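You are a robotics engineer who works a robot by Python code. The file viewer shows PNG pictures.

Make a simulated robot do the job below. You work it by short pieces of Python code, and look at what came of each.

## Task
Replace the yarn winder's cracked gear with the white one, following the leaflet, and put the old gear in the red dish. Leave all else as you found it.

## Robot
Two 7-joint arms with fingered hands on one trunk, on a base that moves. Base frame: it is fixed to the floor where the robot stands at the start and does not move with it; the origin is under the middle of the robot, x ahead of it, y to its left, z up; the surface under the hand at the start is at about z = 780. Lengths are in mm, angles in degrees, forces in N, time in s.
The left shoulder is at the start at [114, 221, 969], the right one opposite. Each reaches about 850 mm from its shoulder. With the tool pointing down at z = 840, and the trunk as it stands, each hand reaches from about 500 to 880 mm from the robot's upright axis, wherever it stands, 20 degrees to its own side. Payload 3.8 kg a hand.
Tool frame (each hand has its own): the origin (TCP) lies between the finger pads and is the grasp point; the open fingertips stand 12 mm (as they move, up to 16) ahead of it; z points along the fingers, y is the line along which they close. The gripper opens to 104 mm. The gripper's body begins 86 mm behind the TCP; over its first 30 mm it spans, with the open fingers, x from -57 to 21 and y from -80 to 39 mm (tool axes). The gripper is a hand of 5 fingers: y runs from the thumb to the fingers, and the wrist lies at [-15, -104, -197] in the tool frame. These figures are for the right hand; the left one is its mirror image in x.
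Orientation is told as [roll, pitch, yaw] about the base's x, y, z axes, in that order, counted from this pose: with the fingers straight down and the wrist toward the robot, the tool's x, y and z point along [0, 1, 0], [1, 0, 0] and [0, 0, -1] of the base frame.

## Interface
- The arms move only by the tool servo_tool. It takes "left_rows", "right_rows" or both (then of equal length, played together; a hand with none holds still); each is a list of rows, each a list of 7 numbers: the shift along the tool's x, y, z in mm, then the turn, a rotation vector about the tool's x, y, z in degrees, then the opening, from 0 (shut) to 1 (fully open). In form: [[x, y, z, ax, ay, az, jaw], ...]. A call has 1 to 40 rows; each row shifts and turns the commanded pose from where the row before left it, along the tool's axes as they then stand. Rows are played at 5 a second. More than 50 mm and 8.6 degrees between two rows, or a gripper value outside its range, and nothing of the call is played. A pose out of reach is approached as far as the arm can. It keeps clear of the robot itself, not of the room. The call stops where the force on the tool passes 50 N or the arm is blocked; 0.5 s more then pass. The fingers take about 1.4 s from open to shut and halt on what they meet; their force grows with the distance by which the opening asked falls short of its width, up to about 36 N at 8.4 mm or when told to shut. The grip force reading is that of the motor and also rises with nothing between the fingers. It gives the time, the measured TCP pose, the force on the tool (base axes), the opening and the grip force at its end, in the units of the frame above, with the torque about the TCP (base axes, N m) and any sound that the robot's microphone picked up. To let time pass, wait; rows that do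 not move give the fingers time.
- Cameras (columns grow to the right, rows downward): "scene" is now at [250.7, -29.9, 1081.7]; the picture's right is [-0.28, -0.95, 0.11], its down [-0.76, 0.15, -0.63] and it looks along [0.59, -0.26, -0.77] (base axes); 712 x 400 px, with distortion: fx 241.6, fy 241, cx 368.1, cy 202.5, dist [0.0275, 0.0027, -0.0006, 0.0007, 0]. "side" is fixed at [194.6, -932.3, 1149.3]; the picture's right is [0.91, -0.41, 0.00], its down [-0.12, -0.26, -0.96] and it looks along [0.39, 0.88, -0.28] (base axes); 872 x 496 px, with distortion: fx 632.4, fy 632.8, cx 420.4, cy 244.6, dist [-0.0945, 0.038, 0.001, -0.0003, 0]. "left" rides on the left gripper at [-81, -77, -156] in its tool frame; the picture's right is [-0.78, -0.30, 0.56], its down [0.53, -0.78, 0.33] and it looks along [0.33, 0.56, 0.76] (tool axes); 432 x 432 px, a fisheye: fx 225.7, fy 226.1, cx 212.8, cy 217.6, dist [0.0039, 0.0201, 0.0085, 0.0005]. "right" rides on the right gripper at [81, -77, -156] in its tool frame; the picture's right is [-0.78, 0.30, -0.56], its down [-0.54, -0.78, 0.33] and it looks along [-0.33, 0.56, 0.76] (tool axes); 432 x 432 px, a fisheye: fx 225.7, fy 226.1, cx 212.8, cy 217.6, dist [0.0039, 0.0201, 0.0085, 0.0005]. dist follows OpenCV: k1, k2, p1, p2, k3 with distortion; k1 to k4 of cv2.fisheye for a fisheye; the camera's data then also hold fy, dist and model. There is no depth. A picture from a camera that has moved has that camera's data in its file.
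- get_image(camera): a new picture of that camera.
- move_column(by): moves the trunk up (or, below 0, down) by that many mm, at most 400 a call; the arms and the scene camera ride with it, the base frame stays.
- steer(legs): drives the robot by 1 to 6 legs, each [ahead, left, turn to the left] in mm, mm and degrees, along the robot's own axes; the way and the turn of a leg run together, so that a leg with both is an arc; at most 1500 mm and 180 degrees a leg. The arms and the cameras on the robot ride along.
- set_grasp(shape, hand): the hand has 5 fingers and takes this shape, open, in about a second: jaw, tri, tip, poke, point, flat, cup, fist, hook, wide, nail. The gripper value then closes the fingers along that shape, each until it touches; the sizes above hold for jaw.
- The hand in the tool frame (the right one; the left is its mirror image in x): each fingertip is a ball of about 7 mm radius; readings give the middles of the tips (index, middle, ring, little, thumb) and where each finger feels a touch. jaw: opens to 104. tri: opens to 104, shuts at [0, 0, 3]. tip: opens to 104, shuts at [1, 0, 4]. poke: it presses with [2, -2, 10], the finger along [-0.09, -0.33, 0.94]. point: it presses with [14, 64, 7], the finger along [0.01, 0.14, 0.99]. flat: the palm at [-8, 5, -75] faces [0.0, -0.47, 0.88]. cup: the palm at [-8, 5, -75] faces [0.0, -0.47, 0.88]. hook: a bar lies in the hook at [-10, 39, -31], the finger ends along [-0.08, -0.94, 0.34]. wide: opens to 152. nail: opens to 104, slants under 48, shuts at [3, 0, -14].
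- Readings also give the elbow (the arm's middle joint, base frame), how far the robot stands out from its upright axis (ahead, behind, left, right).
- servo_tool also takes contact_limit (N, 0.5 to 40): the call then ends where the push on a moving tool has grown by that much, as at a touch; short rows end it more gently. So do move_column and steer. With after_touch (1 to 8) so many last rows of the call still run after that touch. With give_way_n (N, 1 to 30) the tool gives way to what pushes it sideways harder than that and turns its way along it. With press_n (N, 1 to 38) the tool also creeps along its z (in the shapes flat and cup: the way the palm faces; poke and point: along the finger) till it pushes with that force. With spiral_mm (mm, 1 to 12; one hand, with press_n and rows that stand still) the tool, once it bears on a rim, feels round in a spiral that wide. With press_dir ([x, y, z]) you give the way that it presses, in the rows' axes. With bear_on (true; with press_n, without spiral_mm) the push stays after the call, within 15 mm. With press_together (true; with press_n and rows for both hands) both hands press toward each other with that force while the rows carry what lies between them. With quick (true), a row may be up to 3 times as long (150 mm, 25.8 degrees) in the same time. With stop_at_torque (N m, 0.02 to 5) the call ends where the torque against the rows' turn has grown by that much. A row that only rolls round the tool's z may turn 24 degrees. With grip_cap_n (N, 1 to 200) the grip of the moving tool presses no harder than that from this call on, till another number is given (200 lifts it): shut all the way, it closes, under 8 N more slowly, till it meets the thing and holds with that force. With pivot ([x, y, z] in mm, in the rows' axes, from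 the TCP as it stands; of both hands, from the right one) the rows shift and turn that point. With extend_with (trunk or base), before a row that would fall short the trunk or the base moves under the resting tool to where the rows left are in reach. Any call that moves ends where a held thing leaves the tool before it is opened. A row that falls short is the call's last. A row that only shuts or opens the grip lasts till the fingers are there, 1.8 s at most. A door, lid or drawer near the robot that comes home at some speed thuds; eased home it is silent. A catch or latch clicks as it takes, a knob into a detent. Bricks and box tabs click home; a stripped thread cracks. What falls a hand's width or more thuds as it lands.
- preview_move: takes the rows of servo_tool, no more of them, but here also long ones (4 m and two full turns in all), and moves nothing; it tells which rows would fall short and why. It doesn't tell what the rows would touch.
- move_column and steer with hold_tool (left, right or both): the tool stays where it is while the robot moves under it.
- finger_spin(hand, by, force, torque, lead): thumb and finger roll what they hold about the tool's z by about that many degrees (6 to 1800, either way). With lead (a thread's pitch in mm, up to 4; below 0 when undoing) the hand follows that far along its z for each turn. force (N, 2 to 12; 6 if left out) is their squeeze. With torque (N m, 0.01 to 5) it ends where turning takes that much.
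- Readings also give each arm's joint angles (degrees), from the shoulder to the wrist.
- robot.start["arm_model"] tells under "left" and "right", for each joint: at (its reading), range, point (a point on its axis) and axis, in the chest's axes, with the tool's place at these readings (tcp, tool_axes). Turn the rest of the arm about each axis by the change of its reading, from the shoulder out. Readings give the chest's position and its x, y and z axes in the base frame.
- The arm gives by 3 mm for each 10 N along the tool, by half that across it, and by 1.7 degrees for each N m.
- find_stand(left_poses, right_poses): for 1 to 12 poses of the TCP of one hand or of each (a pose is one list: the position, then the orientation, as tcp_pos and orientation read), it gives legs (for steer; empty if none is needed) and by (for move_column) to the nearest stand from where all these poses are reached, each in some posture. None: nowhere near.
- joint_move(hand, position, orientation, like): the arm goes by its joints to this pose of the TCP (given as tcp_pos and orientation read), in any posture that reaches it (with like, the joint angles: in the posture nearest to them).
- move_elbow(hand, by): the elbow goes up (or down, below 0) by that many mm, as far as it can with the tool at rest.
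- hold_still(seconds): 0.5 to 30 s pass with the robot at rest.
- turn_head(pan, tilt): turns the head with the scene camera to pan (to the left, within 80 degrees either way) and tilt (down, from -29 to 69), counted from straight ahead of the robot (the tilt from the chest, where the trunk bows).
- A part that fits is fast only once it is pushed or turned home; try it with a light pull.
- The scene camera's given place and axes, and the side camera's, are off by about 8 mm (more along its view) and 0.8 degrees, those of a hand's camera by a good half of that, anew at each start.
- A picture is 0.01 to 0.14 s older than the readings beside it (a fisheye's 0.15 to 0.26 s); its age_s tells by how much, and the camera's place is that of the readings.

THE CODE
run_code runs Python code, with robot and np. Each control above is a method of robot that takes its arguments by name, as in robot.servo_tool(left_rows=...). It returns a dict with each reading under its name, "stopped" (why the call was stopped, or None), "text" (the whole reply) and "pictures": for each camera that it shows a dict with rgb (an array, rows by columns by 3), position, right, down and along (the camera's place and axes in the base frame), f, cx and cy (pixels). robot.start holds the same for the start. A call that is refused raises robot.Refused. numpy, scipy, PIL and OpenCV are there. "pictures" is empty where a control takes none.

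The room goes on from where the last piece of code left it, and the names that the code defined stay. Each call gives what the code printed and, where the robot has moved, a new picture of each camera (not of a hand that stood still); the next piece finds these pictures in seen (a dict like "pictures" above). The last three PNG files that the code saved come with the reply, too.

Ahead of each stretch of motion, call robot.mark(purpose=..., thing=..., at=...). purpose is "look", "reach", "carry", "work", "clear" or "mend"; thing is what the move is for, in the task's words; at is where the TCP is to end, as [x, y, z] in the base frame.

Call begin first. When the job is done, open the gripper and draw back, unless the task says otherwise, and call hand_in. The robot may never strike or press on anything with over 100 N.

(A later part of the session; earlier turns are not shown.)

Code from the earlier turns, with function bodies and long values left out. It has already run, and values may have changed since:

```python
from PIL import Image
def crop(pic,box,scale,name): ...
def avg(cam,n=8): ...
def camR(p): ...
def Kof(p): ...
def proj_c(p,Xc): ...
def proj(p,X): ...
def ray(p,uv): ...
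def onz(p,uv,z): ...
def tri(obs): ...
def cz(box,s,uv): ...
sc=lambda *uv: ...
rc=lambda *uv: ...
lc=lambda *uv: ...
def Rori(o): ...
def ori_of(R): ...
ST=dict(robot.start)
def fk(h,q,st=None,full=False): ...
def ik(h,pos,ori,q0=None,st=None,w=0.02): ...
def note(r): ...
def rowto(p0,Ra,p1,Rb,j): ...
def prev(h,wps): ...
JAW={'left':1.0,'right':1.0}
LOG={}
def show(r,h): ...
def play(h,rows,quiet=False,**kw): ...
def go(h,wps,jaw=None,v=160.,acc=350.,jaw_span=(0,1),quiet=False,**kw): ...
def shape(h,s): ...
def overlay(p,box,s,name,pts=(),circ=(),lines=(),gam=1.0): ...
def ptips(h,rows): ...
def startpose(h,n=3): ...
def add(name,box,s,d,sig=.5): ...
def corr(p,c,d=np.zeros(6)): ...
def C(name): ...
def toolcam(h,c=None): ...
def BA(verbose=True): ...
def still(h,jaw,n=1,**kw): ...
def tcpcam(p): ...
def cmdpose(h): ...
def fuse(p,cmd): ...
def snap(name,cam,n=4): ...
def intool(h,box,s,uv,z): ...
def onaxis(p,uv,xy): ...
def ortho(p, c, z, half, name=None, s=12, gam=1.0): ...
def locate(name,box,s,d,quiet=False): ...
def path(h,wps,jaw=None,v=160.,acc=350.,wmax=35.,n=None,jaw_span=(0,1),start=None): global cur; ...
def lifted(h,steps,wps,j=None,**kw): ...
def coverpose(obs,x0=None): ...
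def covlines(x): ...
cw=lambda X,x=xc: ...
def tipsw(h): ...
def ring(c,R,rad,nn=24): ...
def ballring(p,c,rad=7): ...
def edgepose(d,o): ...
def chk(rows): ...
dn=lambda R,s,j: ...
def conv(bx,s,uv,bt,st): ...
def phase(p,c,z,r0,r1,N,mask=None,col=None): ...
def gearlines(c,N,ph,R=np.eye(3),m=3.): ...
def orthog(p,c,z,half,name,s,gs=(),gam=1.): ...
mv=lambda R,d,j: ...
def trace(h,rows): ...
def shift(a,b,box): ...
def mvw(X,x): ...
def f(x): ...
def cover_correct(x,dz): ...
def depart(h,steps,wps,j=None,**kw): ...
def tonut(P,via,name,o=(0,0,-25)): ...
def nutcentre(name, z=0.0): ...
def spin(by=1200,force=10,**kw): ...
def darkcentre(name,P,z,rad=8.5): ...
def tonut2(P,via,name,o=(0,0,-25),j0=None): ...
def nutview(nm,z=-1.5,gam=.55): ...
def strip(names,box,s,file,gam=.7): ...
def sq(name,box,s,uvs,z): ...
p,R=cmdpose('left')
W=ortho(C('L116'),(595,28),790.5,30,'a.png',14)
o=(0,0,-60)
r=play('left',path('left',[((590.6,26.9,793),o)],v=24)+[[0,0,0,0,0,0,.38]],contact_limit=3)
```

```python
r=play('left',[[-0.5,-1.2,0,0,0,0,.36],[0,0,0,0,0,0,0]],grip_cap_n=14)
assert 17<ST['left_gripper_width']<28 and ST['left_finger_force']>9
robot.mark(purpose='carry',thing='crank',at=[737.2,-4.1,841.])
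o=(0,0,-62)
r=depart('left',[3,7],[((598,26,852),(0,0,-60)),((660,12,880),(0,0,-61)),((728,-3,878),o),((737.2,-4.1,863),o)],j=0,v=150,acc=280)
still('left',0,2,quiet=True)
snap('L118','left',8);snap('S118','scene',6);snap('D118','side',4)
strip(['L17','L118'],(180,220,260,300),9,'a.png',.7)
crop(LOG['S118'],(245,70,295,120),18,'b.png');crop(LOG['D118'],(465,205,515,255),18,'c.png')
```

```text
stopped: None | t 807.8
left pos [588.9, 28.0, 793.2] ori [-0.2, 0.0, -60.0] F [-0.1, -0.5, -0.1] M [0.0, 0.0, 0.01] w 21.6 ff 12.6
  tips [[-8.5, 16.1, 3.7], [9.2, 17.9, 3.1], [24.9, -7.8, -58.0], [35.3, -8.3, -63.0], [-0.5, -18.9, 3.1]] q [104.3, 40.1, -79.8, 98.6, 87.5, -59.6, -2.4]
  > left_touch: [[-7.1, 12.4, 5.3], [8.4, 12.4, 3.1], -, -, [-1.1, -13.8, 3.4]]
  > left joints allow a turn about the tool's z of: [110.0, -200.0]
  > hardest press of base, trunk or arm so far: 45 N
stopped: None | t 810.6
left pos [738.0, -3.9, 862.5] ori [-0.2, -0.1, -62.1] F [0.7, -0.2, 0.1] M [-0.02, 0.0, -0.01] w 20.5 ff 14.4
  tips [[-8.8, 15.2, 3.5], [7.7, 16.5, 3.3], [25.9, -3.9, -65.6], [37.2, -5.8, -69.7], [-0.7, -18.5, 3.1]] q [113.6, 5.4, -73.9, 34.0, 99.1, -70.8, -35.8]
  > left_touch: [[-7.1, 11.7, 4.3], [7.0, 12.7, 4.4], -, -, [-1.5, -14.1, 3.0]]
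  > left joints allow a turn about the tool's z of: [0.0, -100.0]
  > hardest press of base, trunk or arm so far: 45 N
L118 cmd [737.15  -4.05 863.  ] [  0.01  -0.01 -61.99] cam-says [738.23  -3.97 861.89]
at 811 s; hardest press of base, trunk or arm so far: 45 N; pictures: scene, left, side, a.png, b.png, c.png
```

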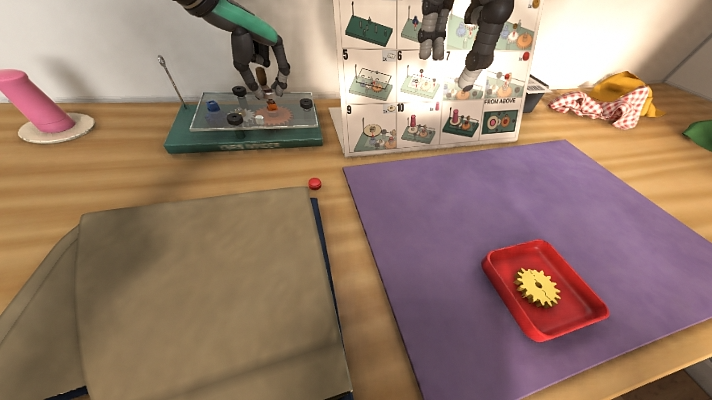

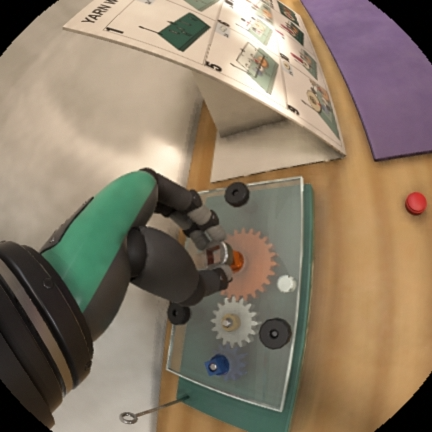

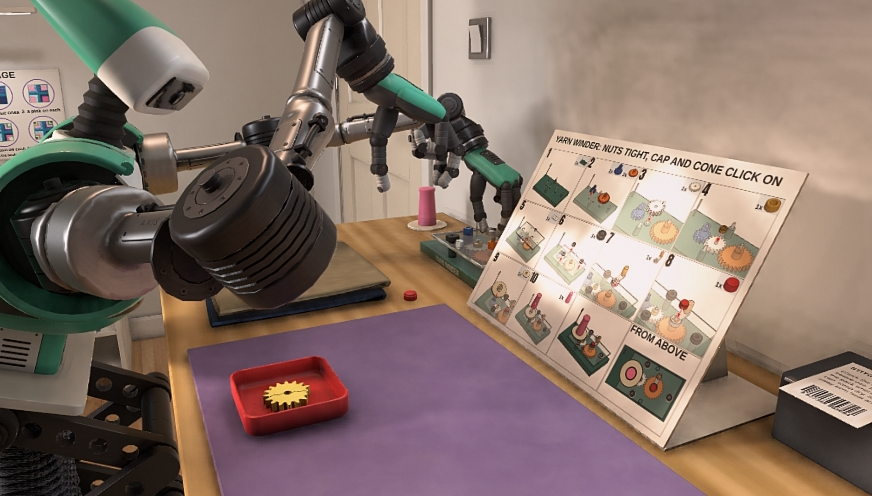

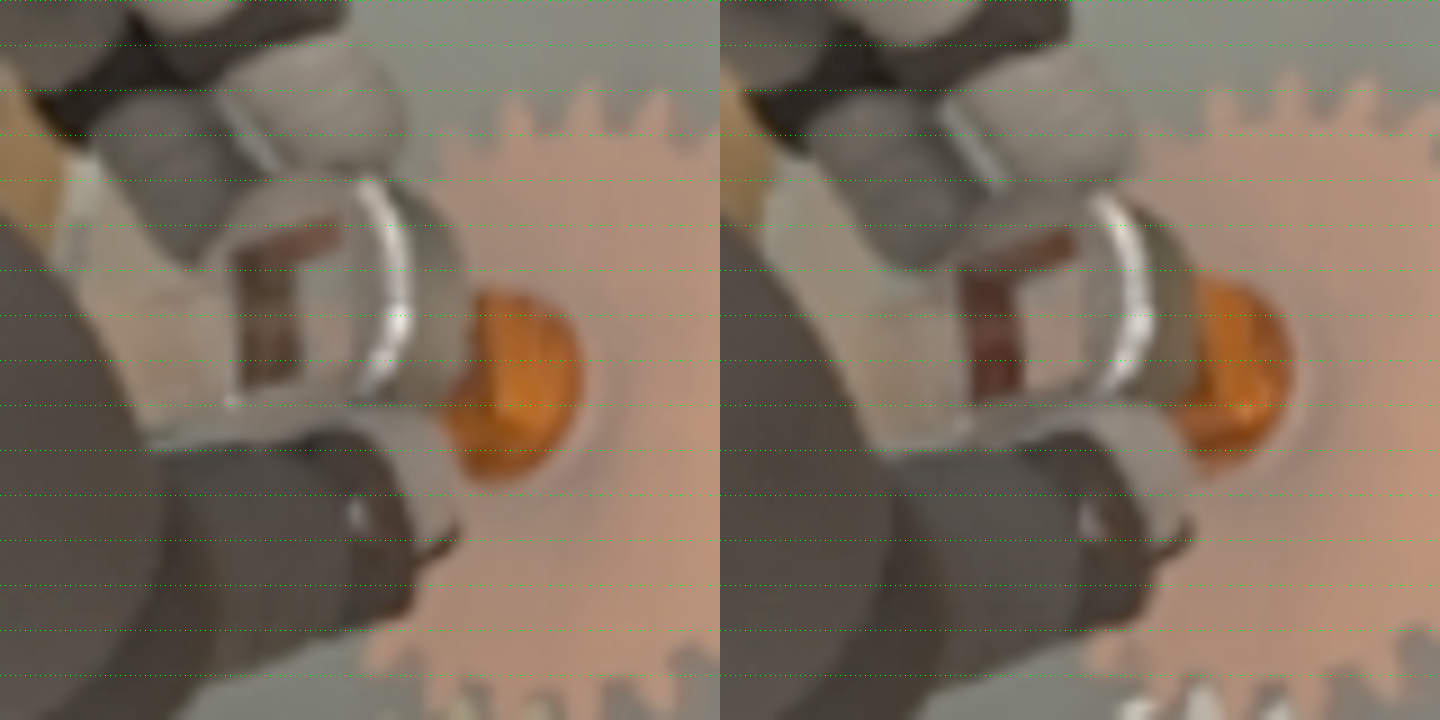

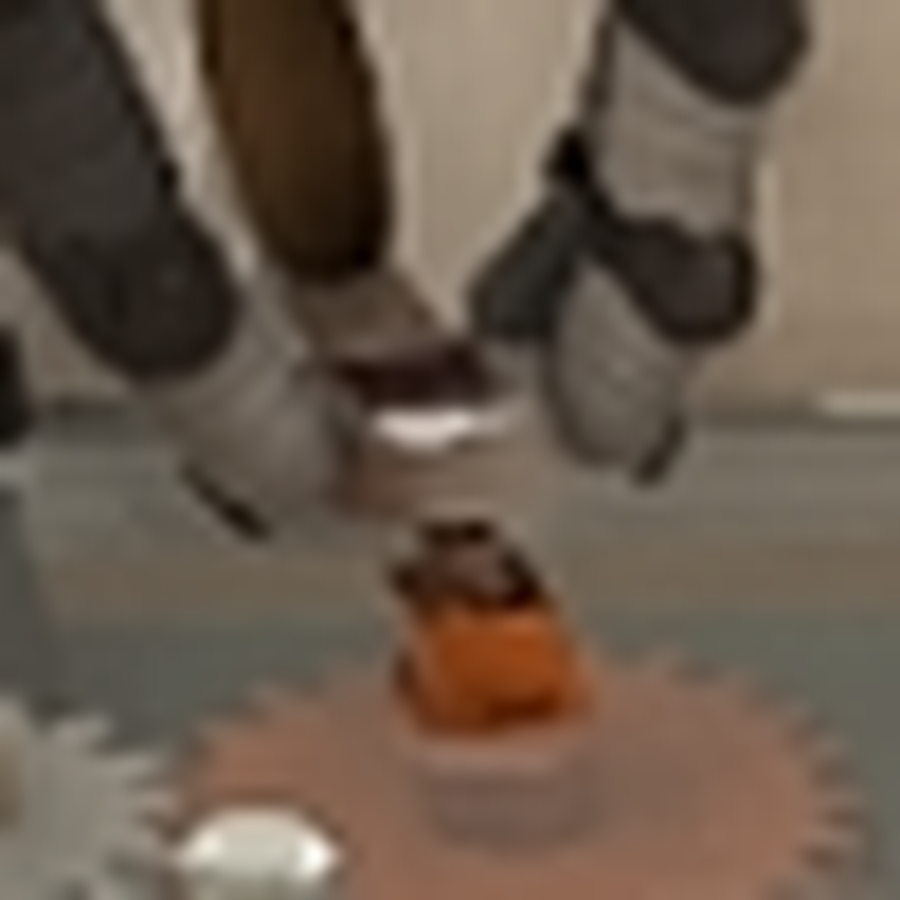

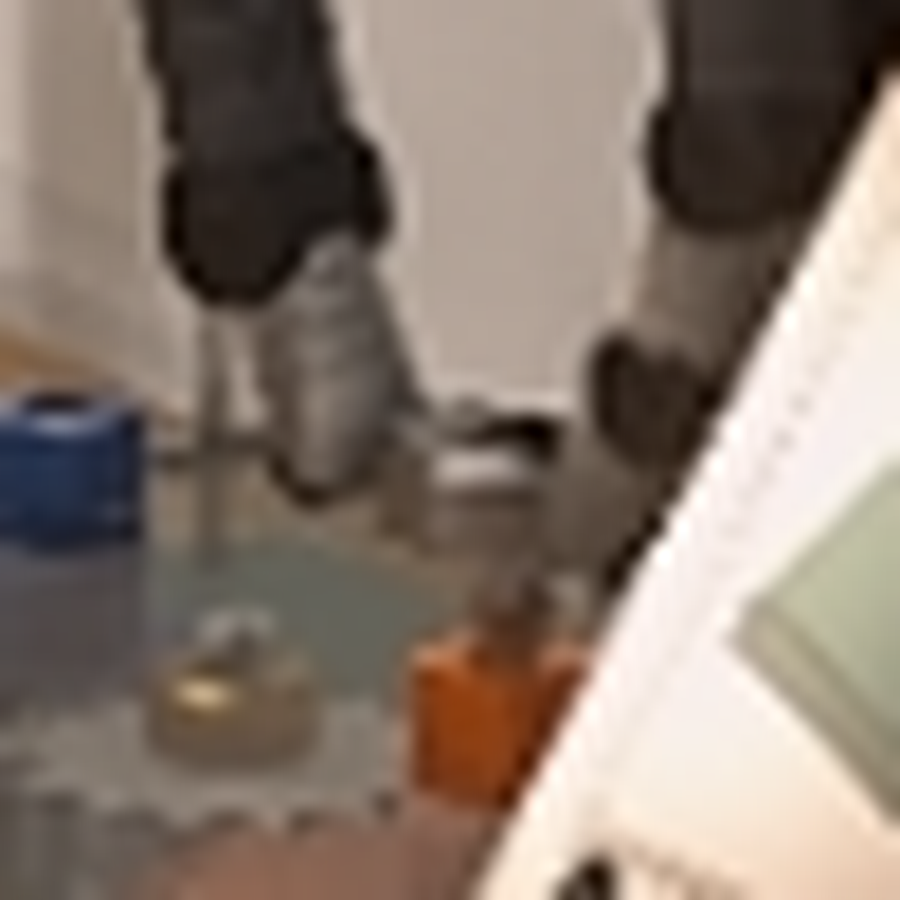

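```python
bq=(150,170,310,390)
crop(LOG['L118'],bq,5,'a.png')
im=Image.fromarray((255*(LOG['L118']['rgb']/255.)**.7).astype(np.uint8)).crop((198,236,250,280)).resize((52*20,44*20),Image.BICUBIC);im.save('b.png')
crop(LOG['L115'],(180,160,410,400),4.5,'c.png')
```

```text
at 811 s; hardest press of base, trunk or arm so far: 45 N; pictures: a.png, b.png, c.png
```

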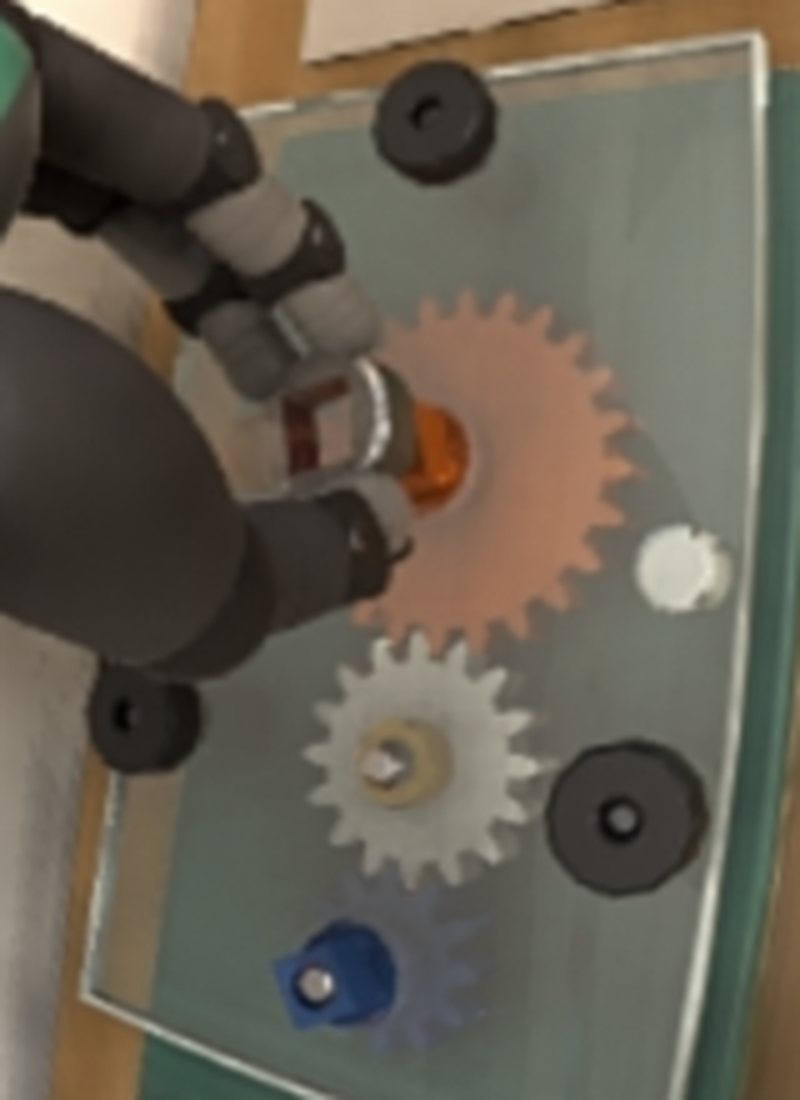

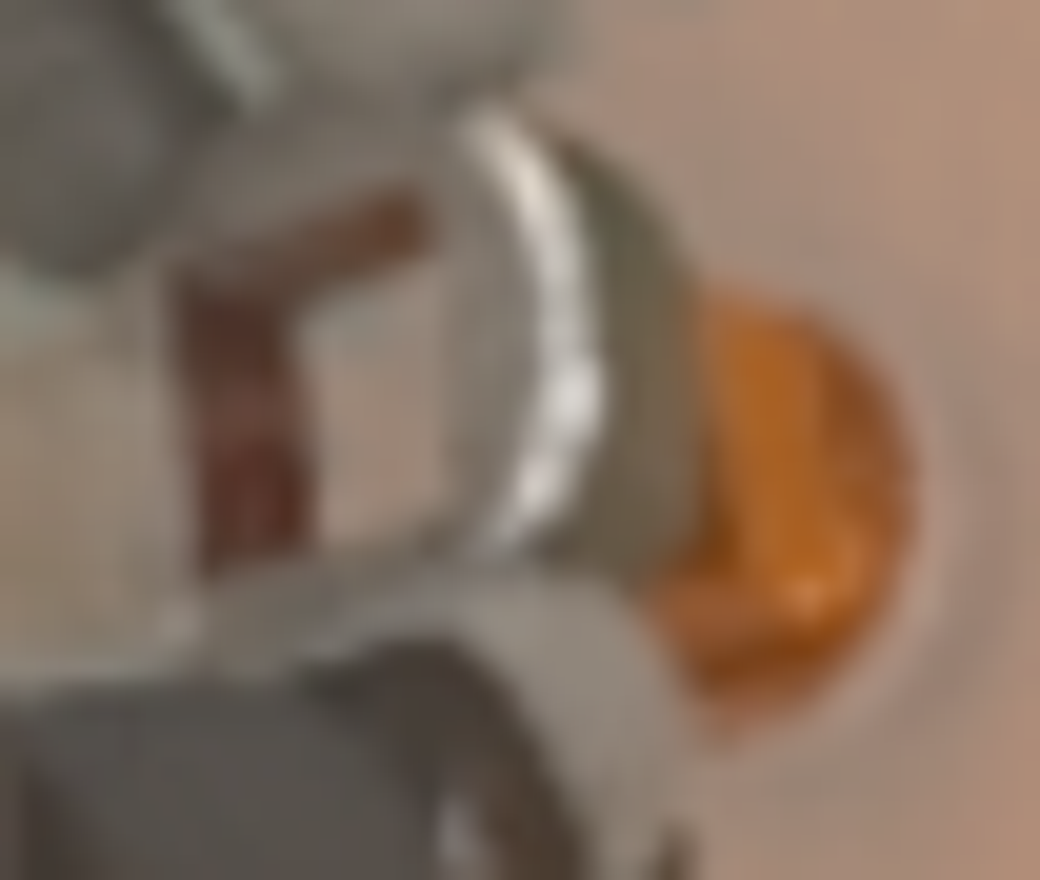

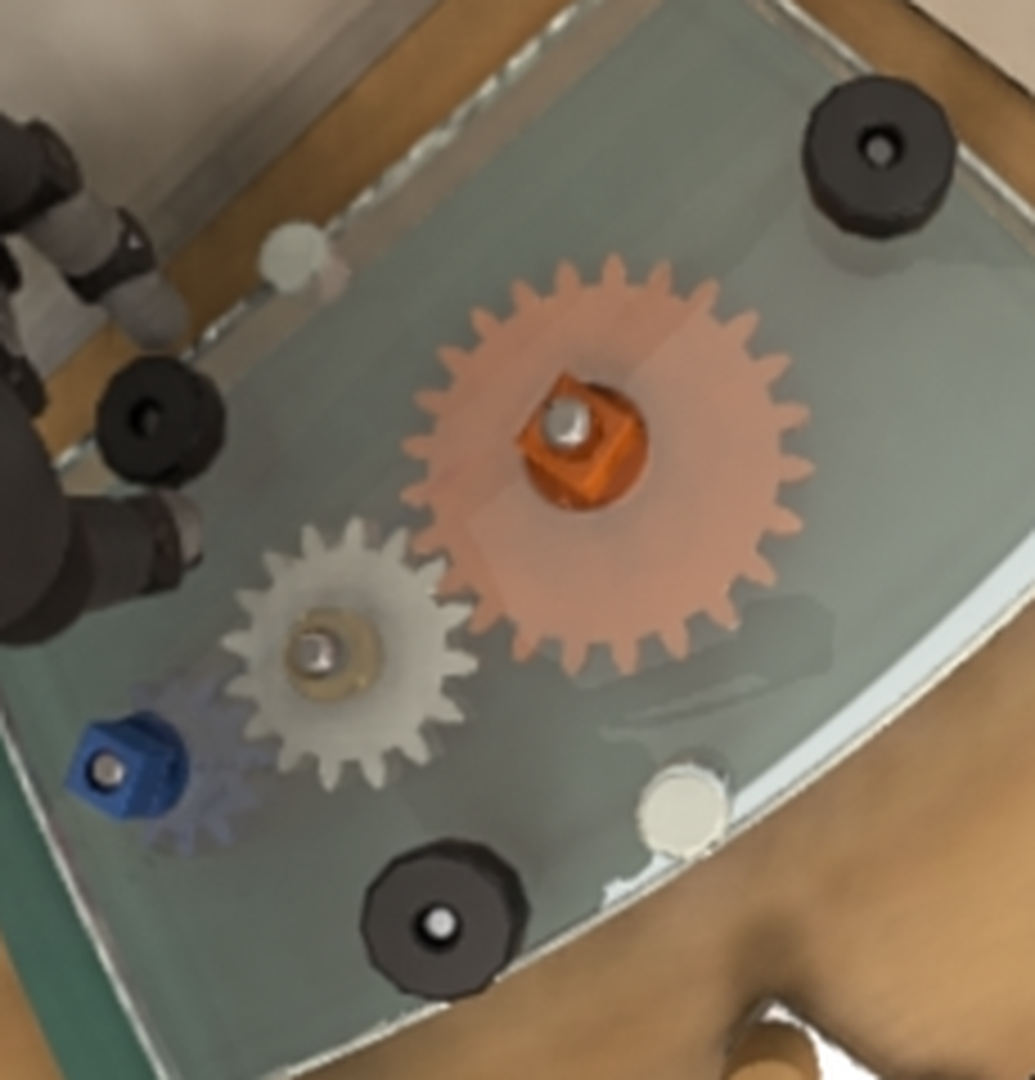

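```python
b5=(180,160,410,400)
locate('L115',b5,4.5,{'nutR':(879,148),'nutF':(438,925),'nutB':(147,415),'pinBlue':(107,771),'pinI':(316,652),'pinO':(566,420)})
cO,aO=sq('L115',(285,235,335,285),16,[(328,115),(572,283),(395,540),(148,370)],839.5)
cB,aB=sq('L115',(185,308,235,358),16,[(238,198),(440,320),(350,555),(143,430)],840)
t,Rt=locate('L118',bq,5,{'nutR':(427,112),'nutF':(620,819),'nutB':(127,716),'pinBlue':(316,983),'pinI':(381,766)})
bh=(198,236,250,280)
for tz in (1.5,2.5):
    P=np.array([intool('left',bh,20,u,tz) for u in [(168,262),(428,178),(455,503),(200,590)]])
    Pw=P@Rt.T+t
    a=np.degrees(np.angle(np.mean([np.exp(4j*np.arctan2(*(Pw[(i+1)%4]-Pw[i])[1::-1])) for i in range(4)])))/4
    print(tz,P.mean(0),Pw.mean(0),[round(np.linalg.norm(P[(i+1)%4]-P[i]),1) for i in range(4)],a)
```

```text
L115 shift [-0.45  0.5   0.54 -0.06  0.03  0.11] res px [-0.  -1.2 -0.2 -0.   0.1  0.5  0.5 -0.4 -0.1  0.5 -0.2  0.8]
  true TCP [788.99  53.46 842.05] [ -0.12   0.08 -11.85]  minus cmd [-0.56  0.41  0.05]
L115 centre [737.25  -4.29 839.5 ] side [13.7  13.36 13.86 13.84] angle 14.0
L115 centre [740.83  97.84 840.  ] side [13.93 13.72 14.44 14.27] angle 33.2
L118 shift [ 0.24  0.31 -0.05 -0.    0.    0.04] res px [-0.5  0.  -0.1  0.1  0.2 -0.1 -0.2  0.   0.6  0.1]
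  true TCP [737.91  -3.58 862.49] [ -0.11  -0.04 -61.99]  minus cmd [ 0.76  0.47 -0.51]
1.5 [0.92 0.2  1.5 ] [738.82  -3.33 860.99] [np.float64(13.5), np.float64(14.3), np.float64(12.9), np.float64(15.0)] 14.3753764737084
2.5 [1.43 0.72 2.5 ] [739.51  -3.55 859.99] [np.float64(13.6), np.float64(14.4), np.float64(13.0), np.float64(15.1)] 14.375376473708432
at 811 s; hardest press of base, trunk or arm so far: 45 N; pictures: none, as the robot has not moved
```

```python
p,R=cmdpose('left')
rows=[mv(R,[-1.5,-0.8,-4],0),mv(R,[0,0,-3],0)]+[mv(R,[0,0,-1.5],0)]*11
r=play('left',rows,contact_limit=3)
print(cmdpose('left')[0])
snap('L119','left',8);snap('S119','scene',6);snap('D119','side',4)
strip(['L16','L119'],(180,220,260,300),9,'a.png',.7)
crop(LOG['S119'],(245,70,295,120),18,'b.png');crop(LOG['D119'],(465,205,515,255),18,'c.png')
```

```text
stopped: None | t 814.0
left pos [735.1, -5.7, 840.6] ori [-0.1, -0.1, -62.0] F [1.2, 0.3, 2.1] M [-0.01, -0.05, -0.01] w 20.6 ff 14.1
  tips [[-10.3, 15.6, 4.4], [9.3, 16.9, 2.4], [25.9, -3.9, -65.6], [37.2, -5.8, -69.7], [-0.7, -18.5, 3.1]] q [111.0, 7.1, -74.1, 37.7, 97.8, -68.6, -34.7]
  > left_touch: [[-6.6, 11.1, 3.7], [8.6, 11.6, 2.7], -, -, [-1.6, -14.7, 3.5]]
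  > left joints allow a turn about the tool's z of: [10.0, -110.0]
  > hardest press of base, trunk or arm so far: 45 N
[735.95  -4.95 840.  ]
L119 cmd [735.95  -4.95 840.  ] [  0.     0.   -62.01] cam-says [735.95  -5.79 840.17]
at 814 s; hardest press of base, trunk or arm so far: 45 N; pictures: scene, left, side, a.png, b.png, c.png
```

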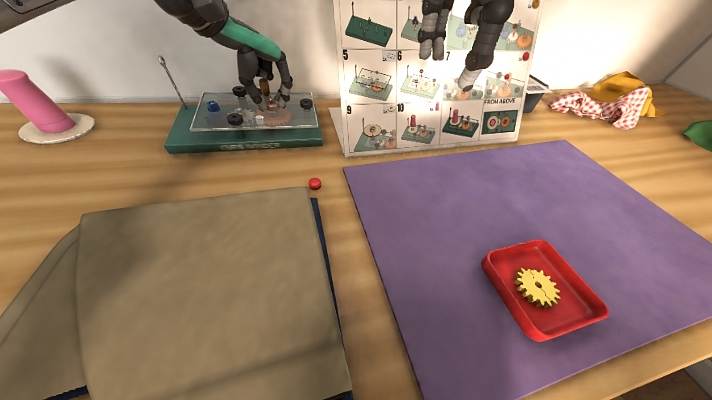

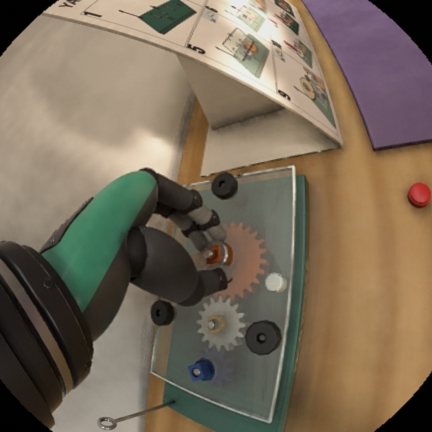

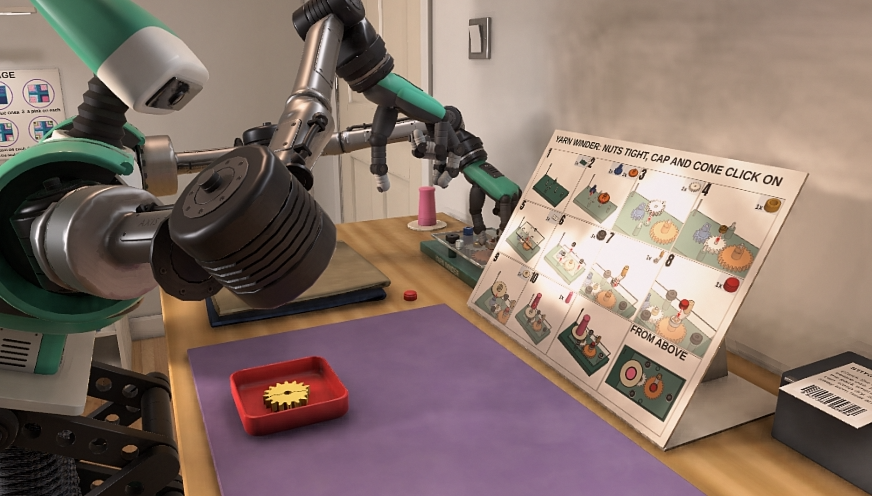

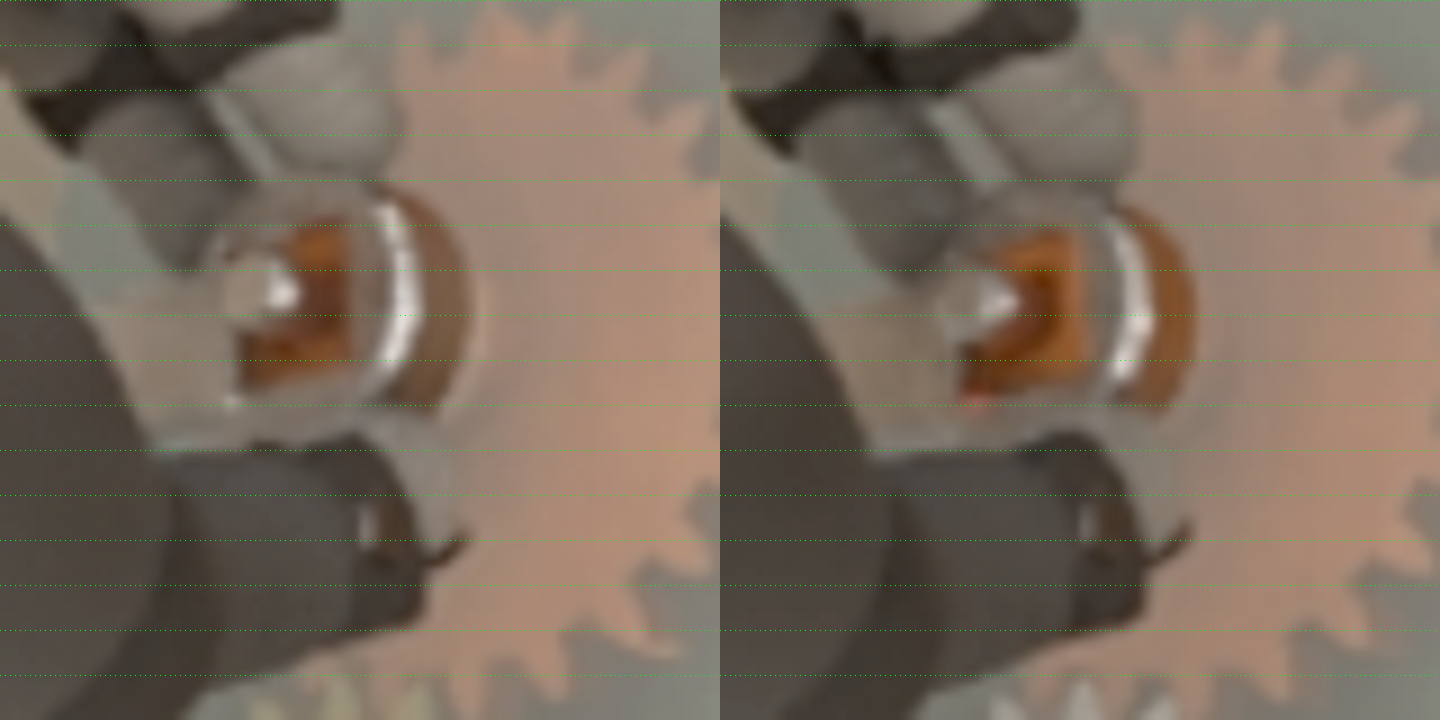

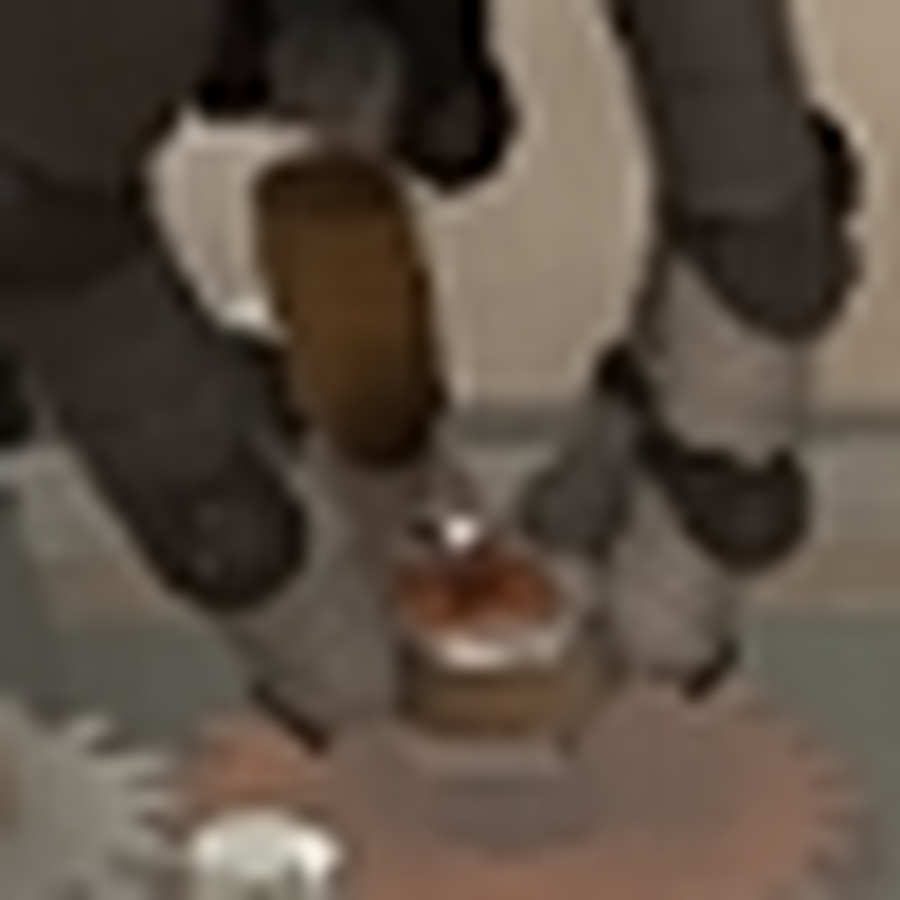

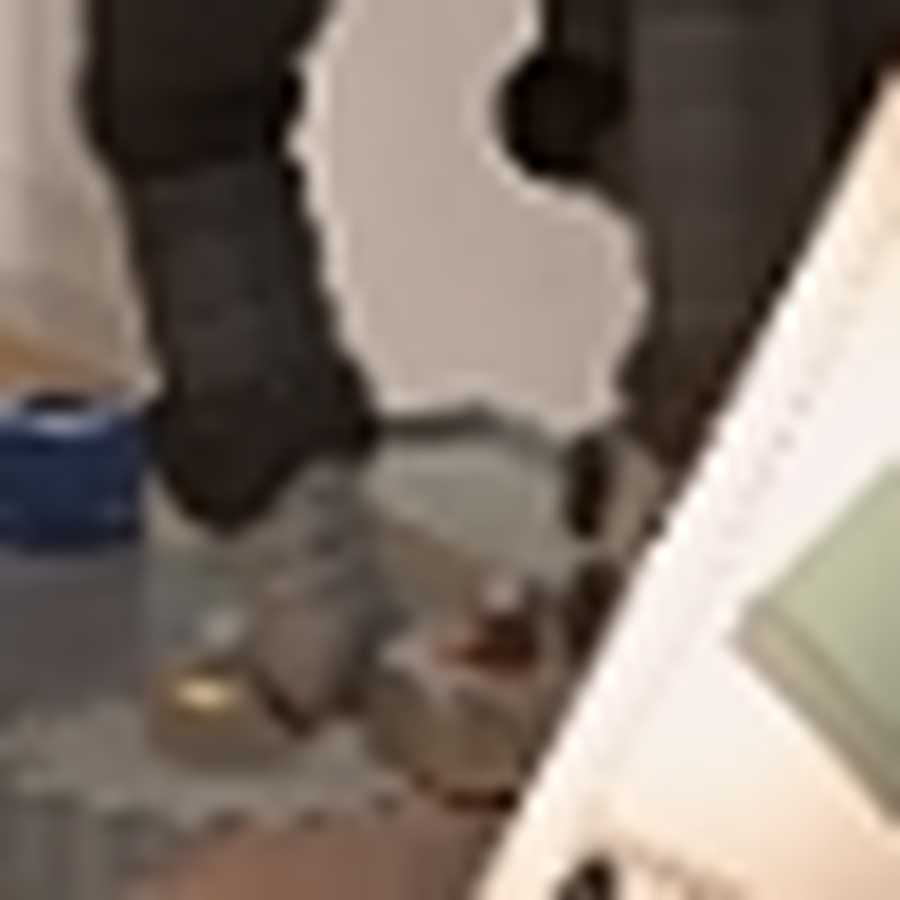

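```python
robot.mark(purpose='work',thing='crank',at=[736.,-5.,840.])
r=play('left',[[0,0,0,0,0,3,0],[0,0,0,0,0,3,0],[0,0,0,0,0,2.5,0],[0,0,0,0,0,0,0]],stop_at_torque=0.25,pivot=[1.0,0.4,0])
snap('L120','left',8)
W=np.hstack([ortho(C(k),(740.8,97.5),840,14,None,22) for k in ['L119','L120']]);Image.fromarray(W).save('a.png')
W=np.hstack([ortho(C(k),(739,45),812,75,None,4.5) for k in ['L119','L120']]);Image.fromarray(W).save('b.png')
W=np.hstack([ortho(C(k),(551,-55),792,25,None,9) for k in ['L116','L117','L118']]);Image.fromarray(W).save('c.png')
for k in ['L8','L9','L10','L11','L12','L13']:
    p=LOG[k];print(k,p['st']['time'],p['cmd'][0],ori_of(p['cmd'][1]),p['st']['left_gripper_width'],p['st']['left_finger_force'],p['st']['left_ft_force'],p['st']['left_shape'],p['st']['left_fingertips'])
```

```text
stopped: None | t 814.8
left pos [736.4, -5.8, 839.6] ori [0.0, -0.3, -70.3] F [0.8, 1.2, 2.1] M [0.03, 0.0, 0.0] w 20.3 ff 14.9
  tips [[-10.3, 15.6, 4.4], [8.3, 16.3, 2.9], [25.9, -3.9, -65.6], [37.2, -5.8, -69.7], [-0.7, -18.5, 3.1]] q [112.3, -0.1, -70.8, 22.5, 101.1, -74.0, -50.6]
  > left_touch: [[-7.1, 10.9, 4.0], [7.8, 11.4, 2.7], -, -, [-1.3, -13.7, 3.8]]
  > left joints allow a turn about the tool's z of: [0.0, -120.0]
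  > hardest press of base, trunk or arm so far: 45 N
L120 cmd [735.85  -4.75 840.  ] [  0.01  -0.   -70.49] cam-says [738.3   -4.41 838.92]
L8 19.9 [736.5   -2.15 885.  ] [  0.     0.01 -55.  ] 39.7 0.0 [-0.7, -0.8, -0.2] tri [[-9.2, 26.2, 3.4], [9.6, 26.7, 4.0], [24.6, -6.5, -55.8], [35.7, -8.0, -61.6], [-0.2, -26.8, 2.3]]
L9 23.7 [735.75  -2.8  850.  ] [ -0.01   0.   -55.  ] 14.9 22.3 [-5.8, -0.3, -0.2] tri [[-8.3, 13.1, 4.1], [9.4, 15.9, 2.7], [24.1, -6.9, -64.3], [36.0, -6.1, -68.8], [-1.2, -13.3, 2.3]]
L10 25.5 [734.7  -3.  864. ] [ -0.     0.01 -55.01] 14.2 21.9 [-0.1, -0.1, -0.1] tri [[-7.7, 10.9, 3.9], [9.4, 15.9, 2.7], [25.1, -3.8, -66.0], [36.9, -6.0, -69.4], [1.0, -12.9, 1.8]]
L11 27.7 [600.   -39.95 800.  ] [  0.01   0.01 -50.  ] 14.1 21.9 [-0.1, 0.0, -0.1] tri [[-7.4, 10.4, 3.2], [8.4, 15.8, 2.9], [25.1, -3.8, -66.0], [36.9, -6.0, -69.4], [1.0, -12.9, 1.8]]
L12 29.8 [600.   -39.95 792.  ] [  0.01   0.01 -50.  ] 14.2 21.8 [-0.9, -0.5, 1.5] tri [[-7.4, 10.4, 3.2], [8.4, 15.8, 2.9], [25.1, -3.8, -66.0], [36.9, -6.0, -69.4], [1.0, -12.9, 1.8]]
L13 31.4 [600. -40. 793.] [ -0.     0.01 -49.99] 35.7 0.0 [0.0, 0.2, -0.4] tri [[-8.3, 24.9, 4.0], [9.5, 25.7, 3.4], [25.0, -7.8, -56.5], [36.5, -8.0, -62.0], [-0.1, -25.0, 1.7]]
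at 815 s; hardest press of base, trunk or arm so far: 45 N; pictures: scene, left, side, a.png, b.png, c.png
```

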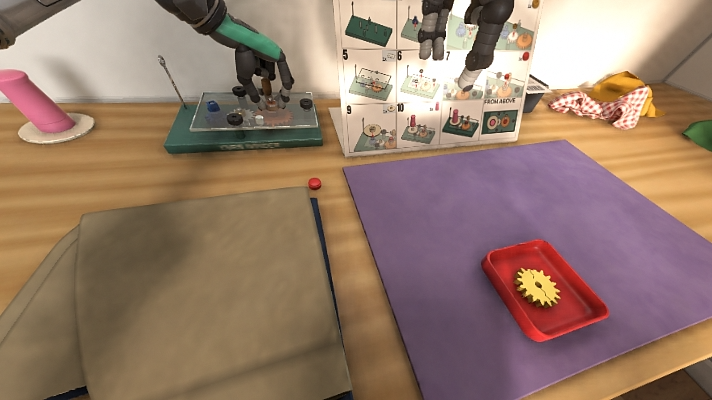

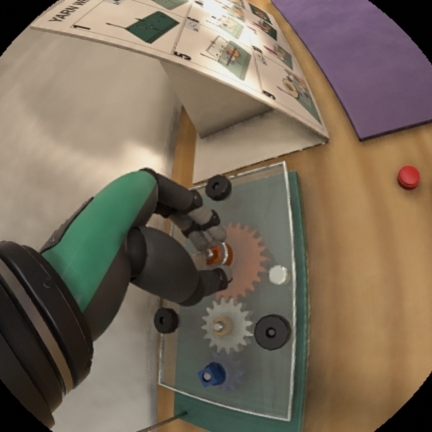

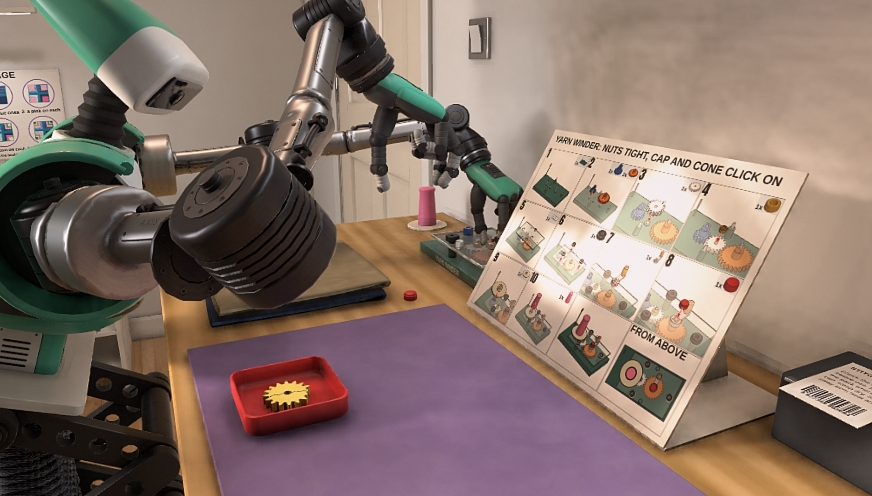

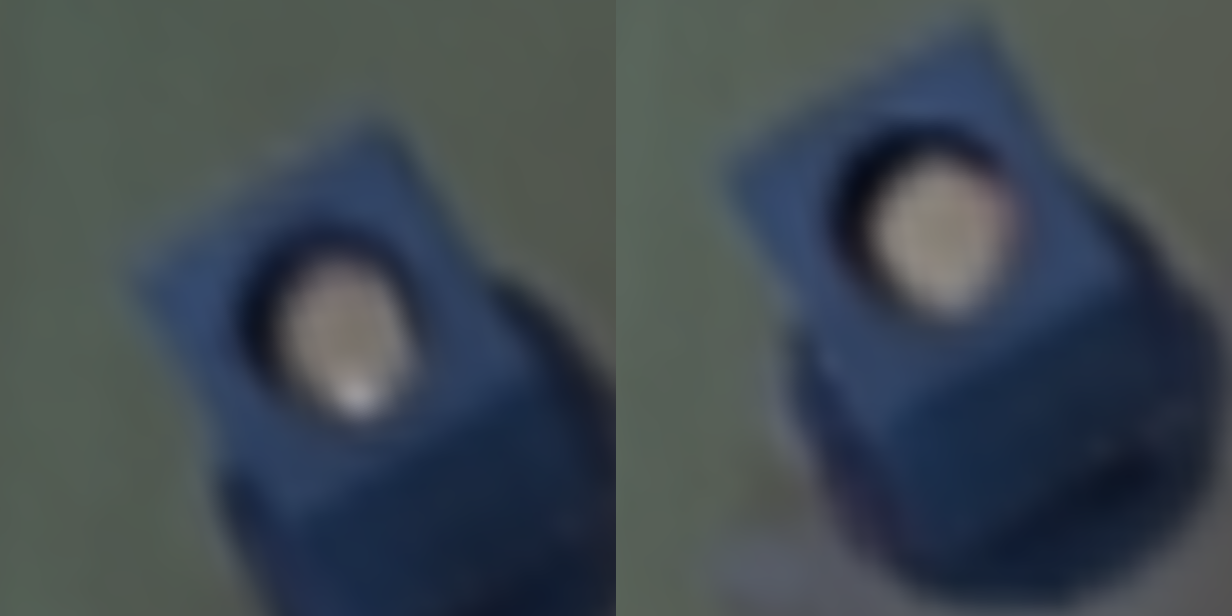

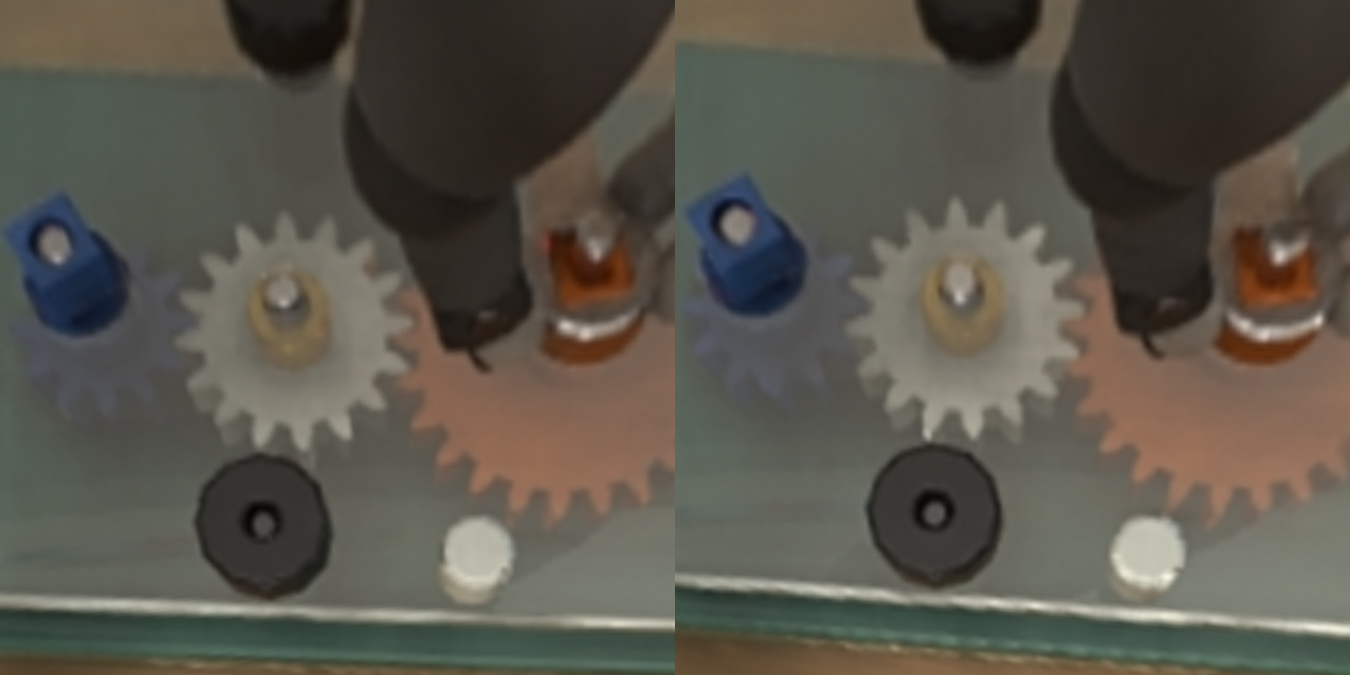

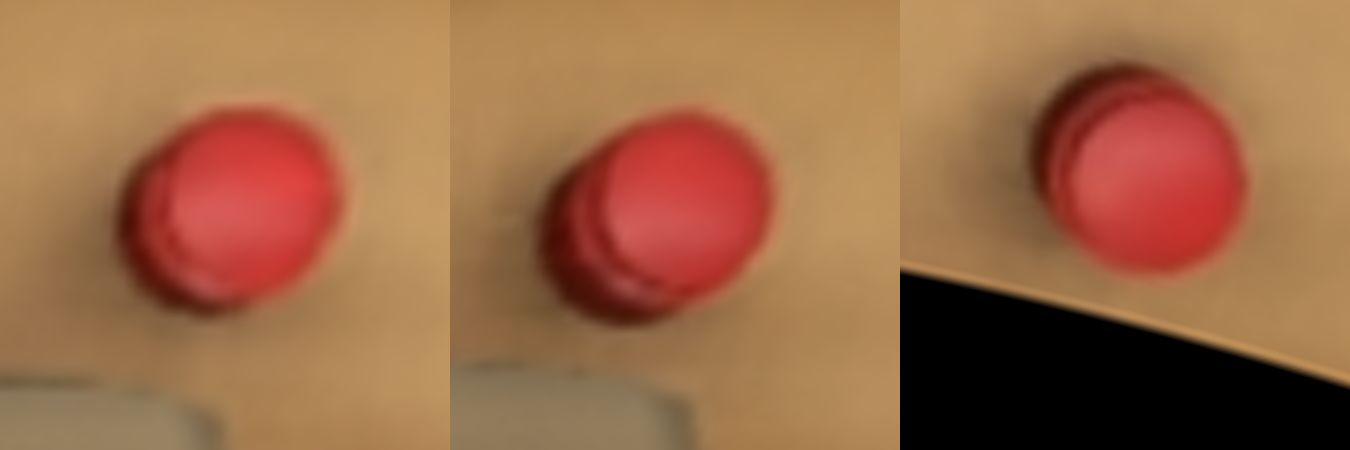

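```python
r=robot.hold_still(seconds=0.5);note(r)
snap('L121','left',8);snap('D121','side',4);snap('S121','scene',4)
W=np.hstack([ortho(C(k),(740.8,97.5),840,14,None,22) for k in ['L119','L121']]);Image.fromarray(W).save('a.png')
W=np.hstack([ortho(C(k),(739,35),812,75,None,4.7) for k in ['L119','L121']]);Image.fromarray(W).save('b.png')
strip(['D100','D119','D121'],(415,220,485,290),7,'c.png',.8)
print(shift(LOG['D100']['rgb'],LOG['D121']['rgb'],(418,244,470,282)))
```

```text
L121 cmd [735.85  -4.75 840.  ] [  0.01  -0.   -70.49] cam-says [738.35  -4.3  838.89]
(array([-0.15, -0.13], dtype=float32), 0.593)
at 815 s; hardest press of base, trunk or arm so far: 45 N; pictures: scene, side, a.png, b.png, c.png
```

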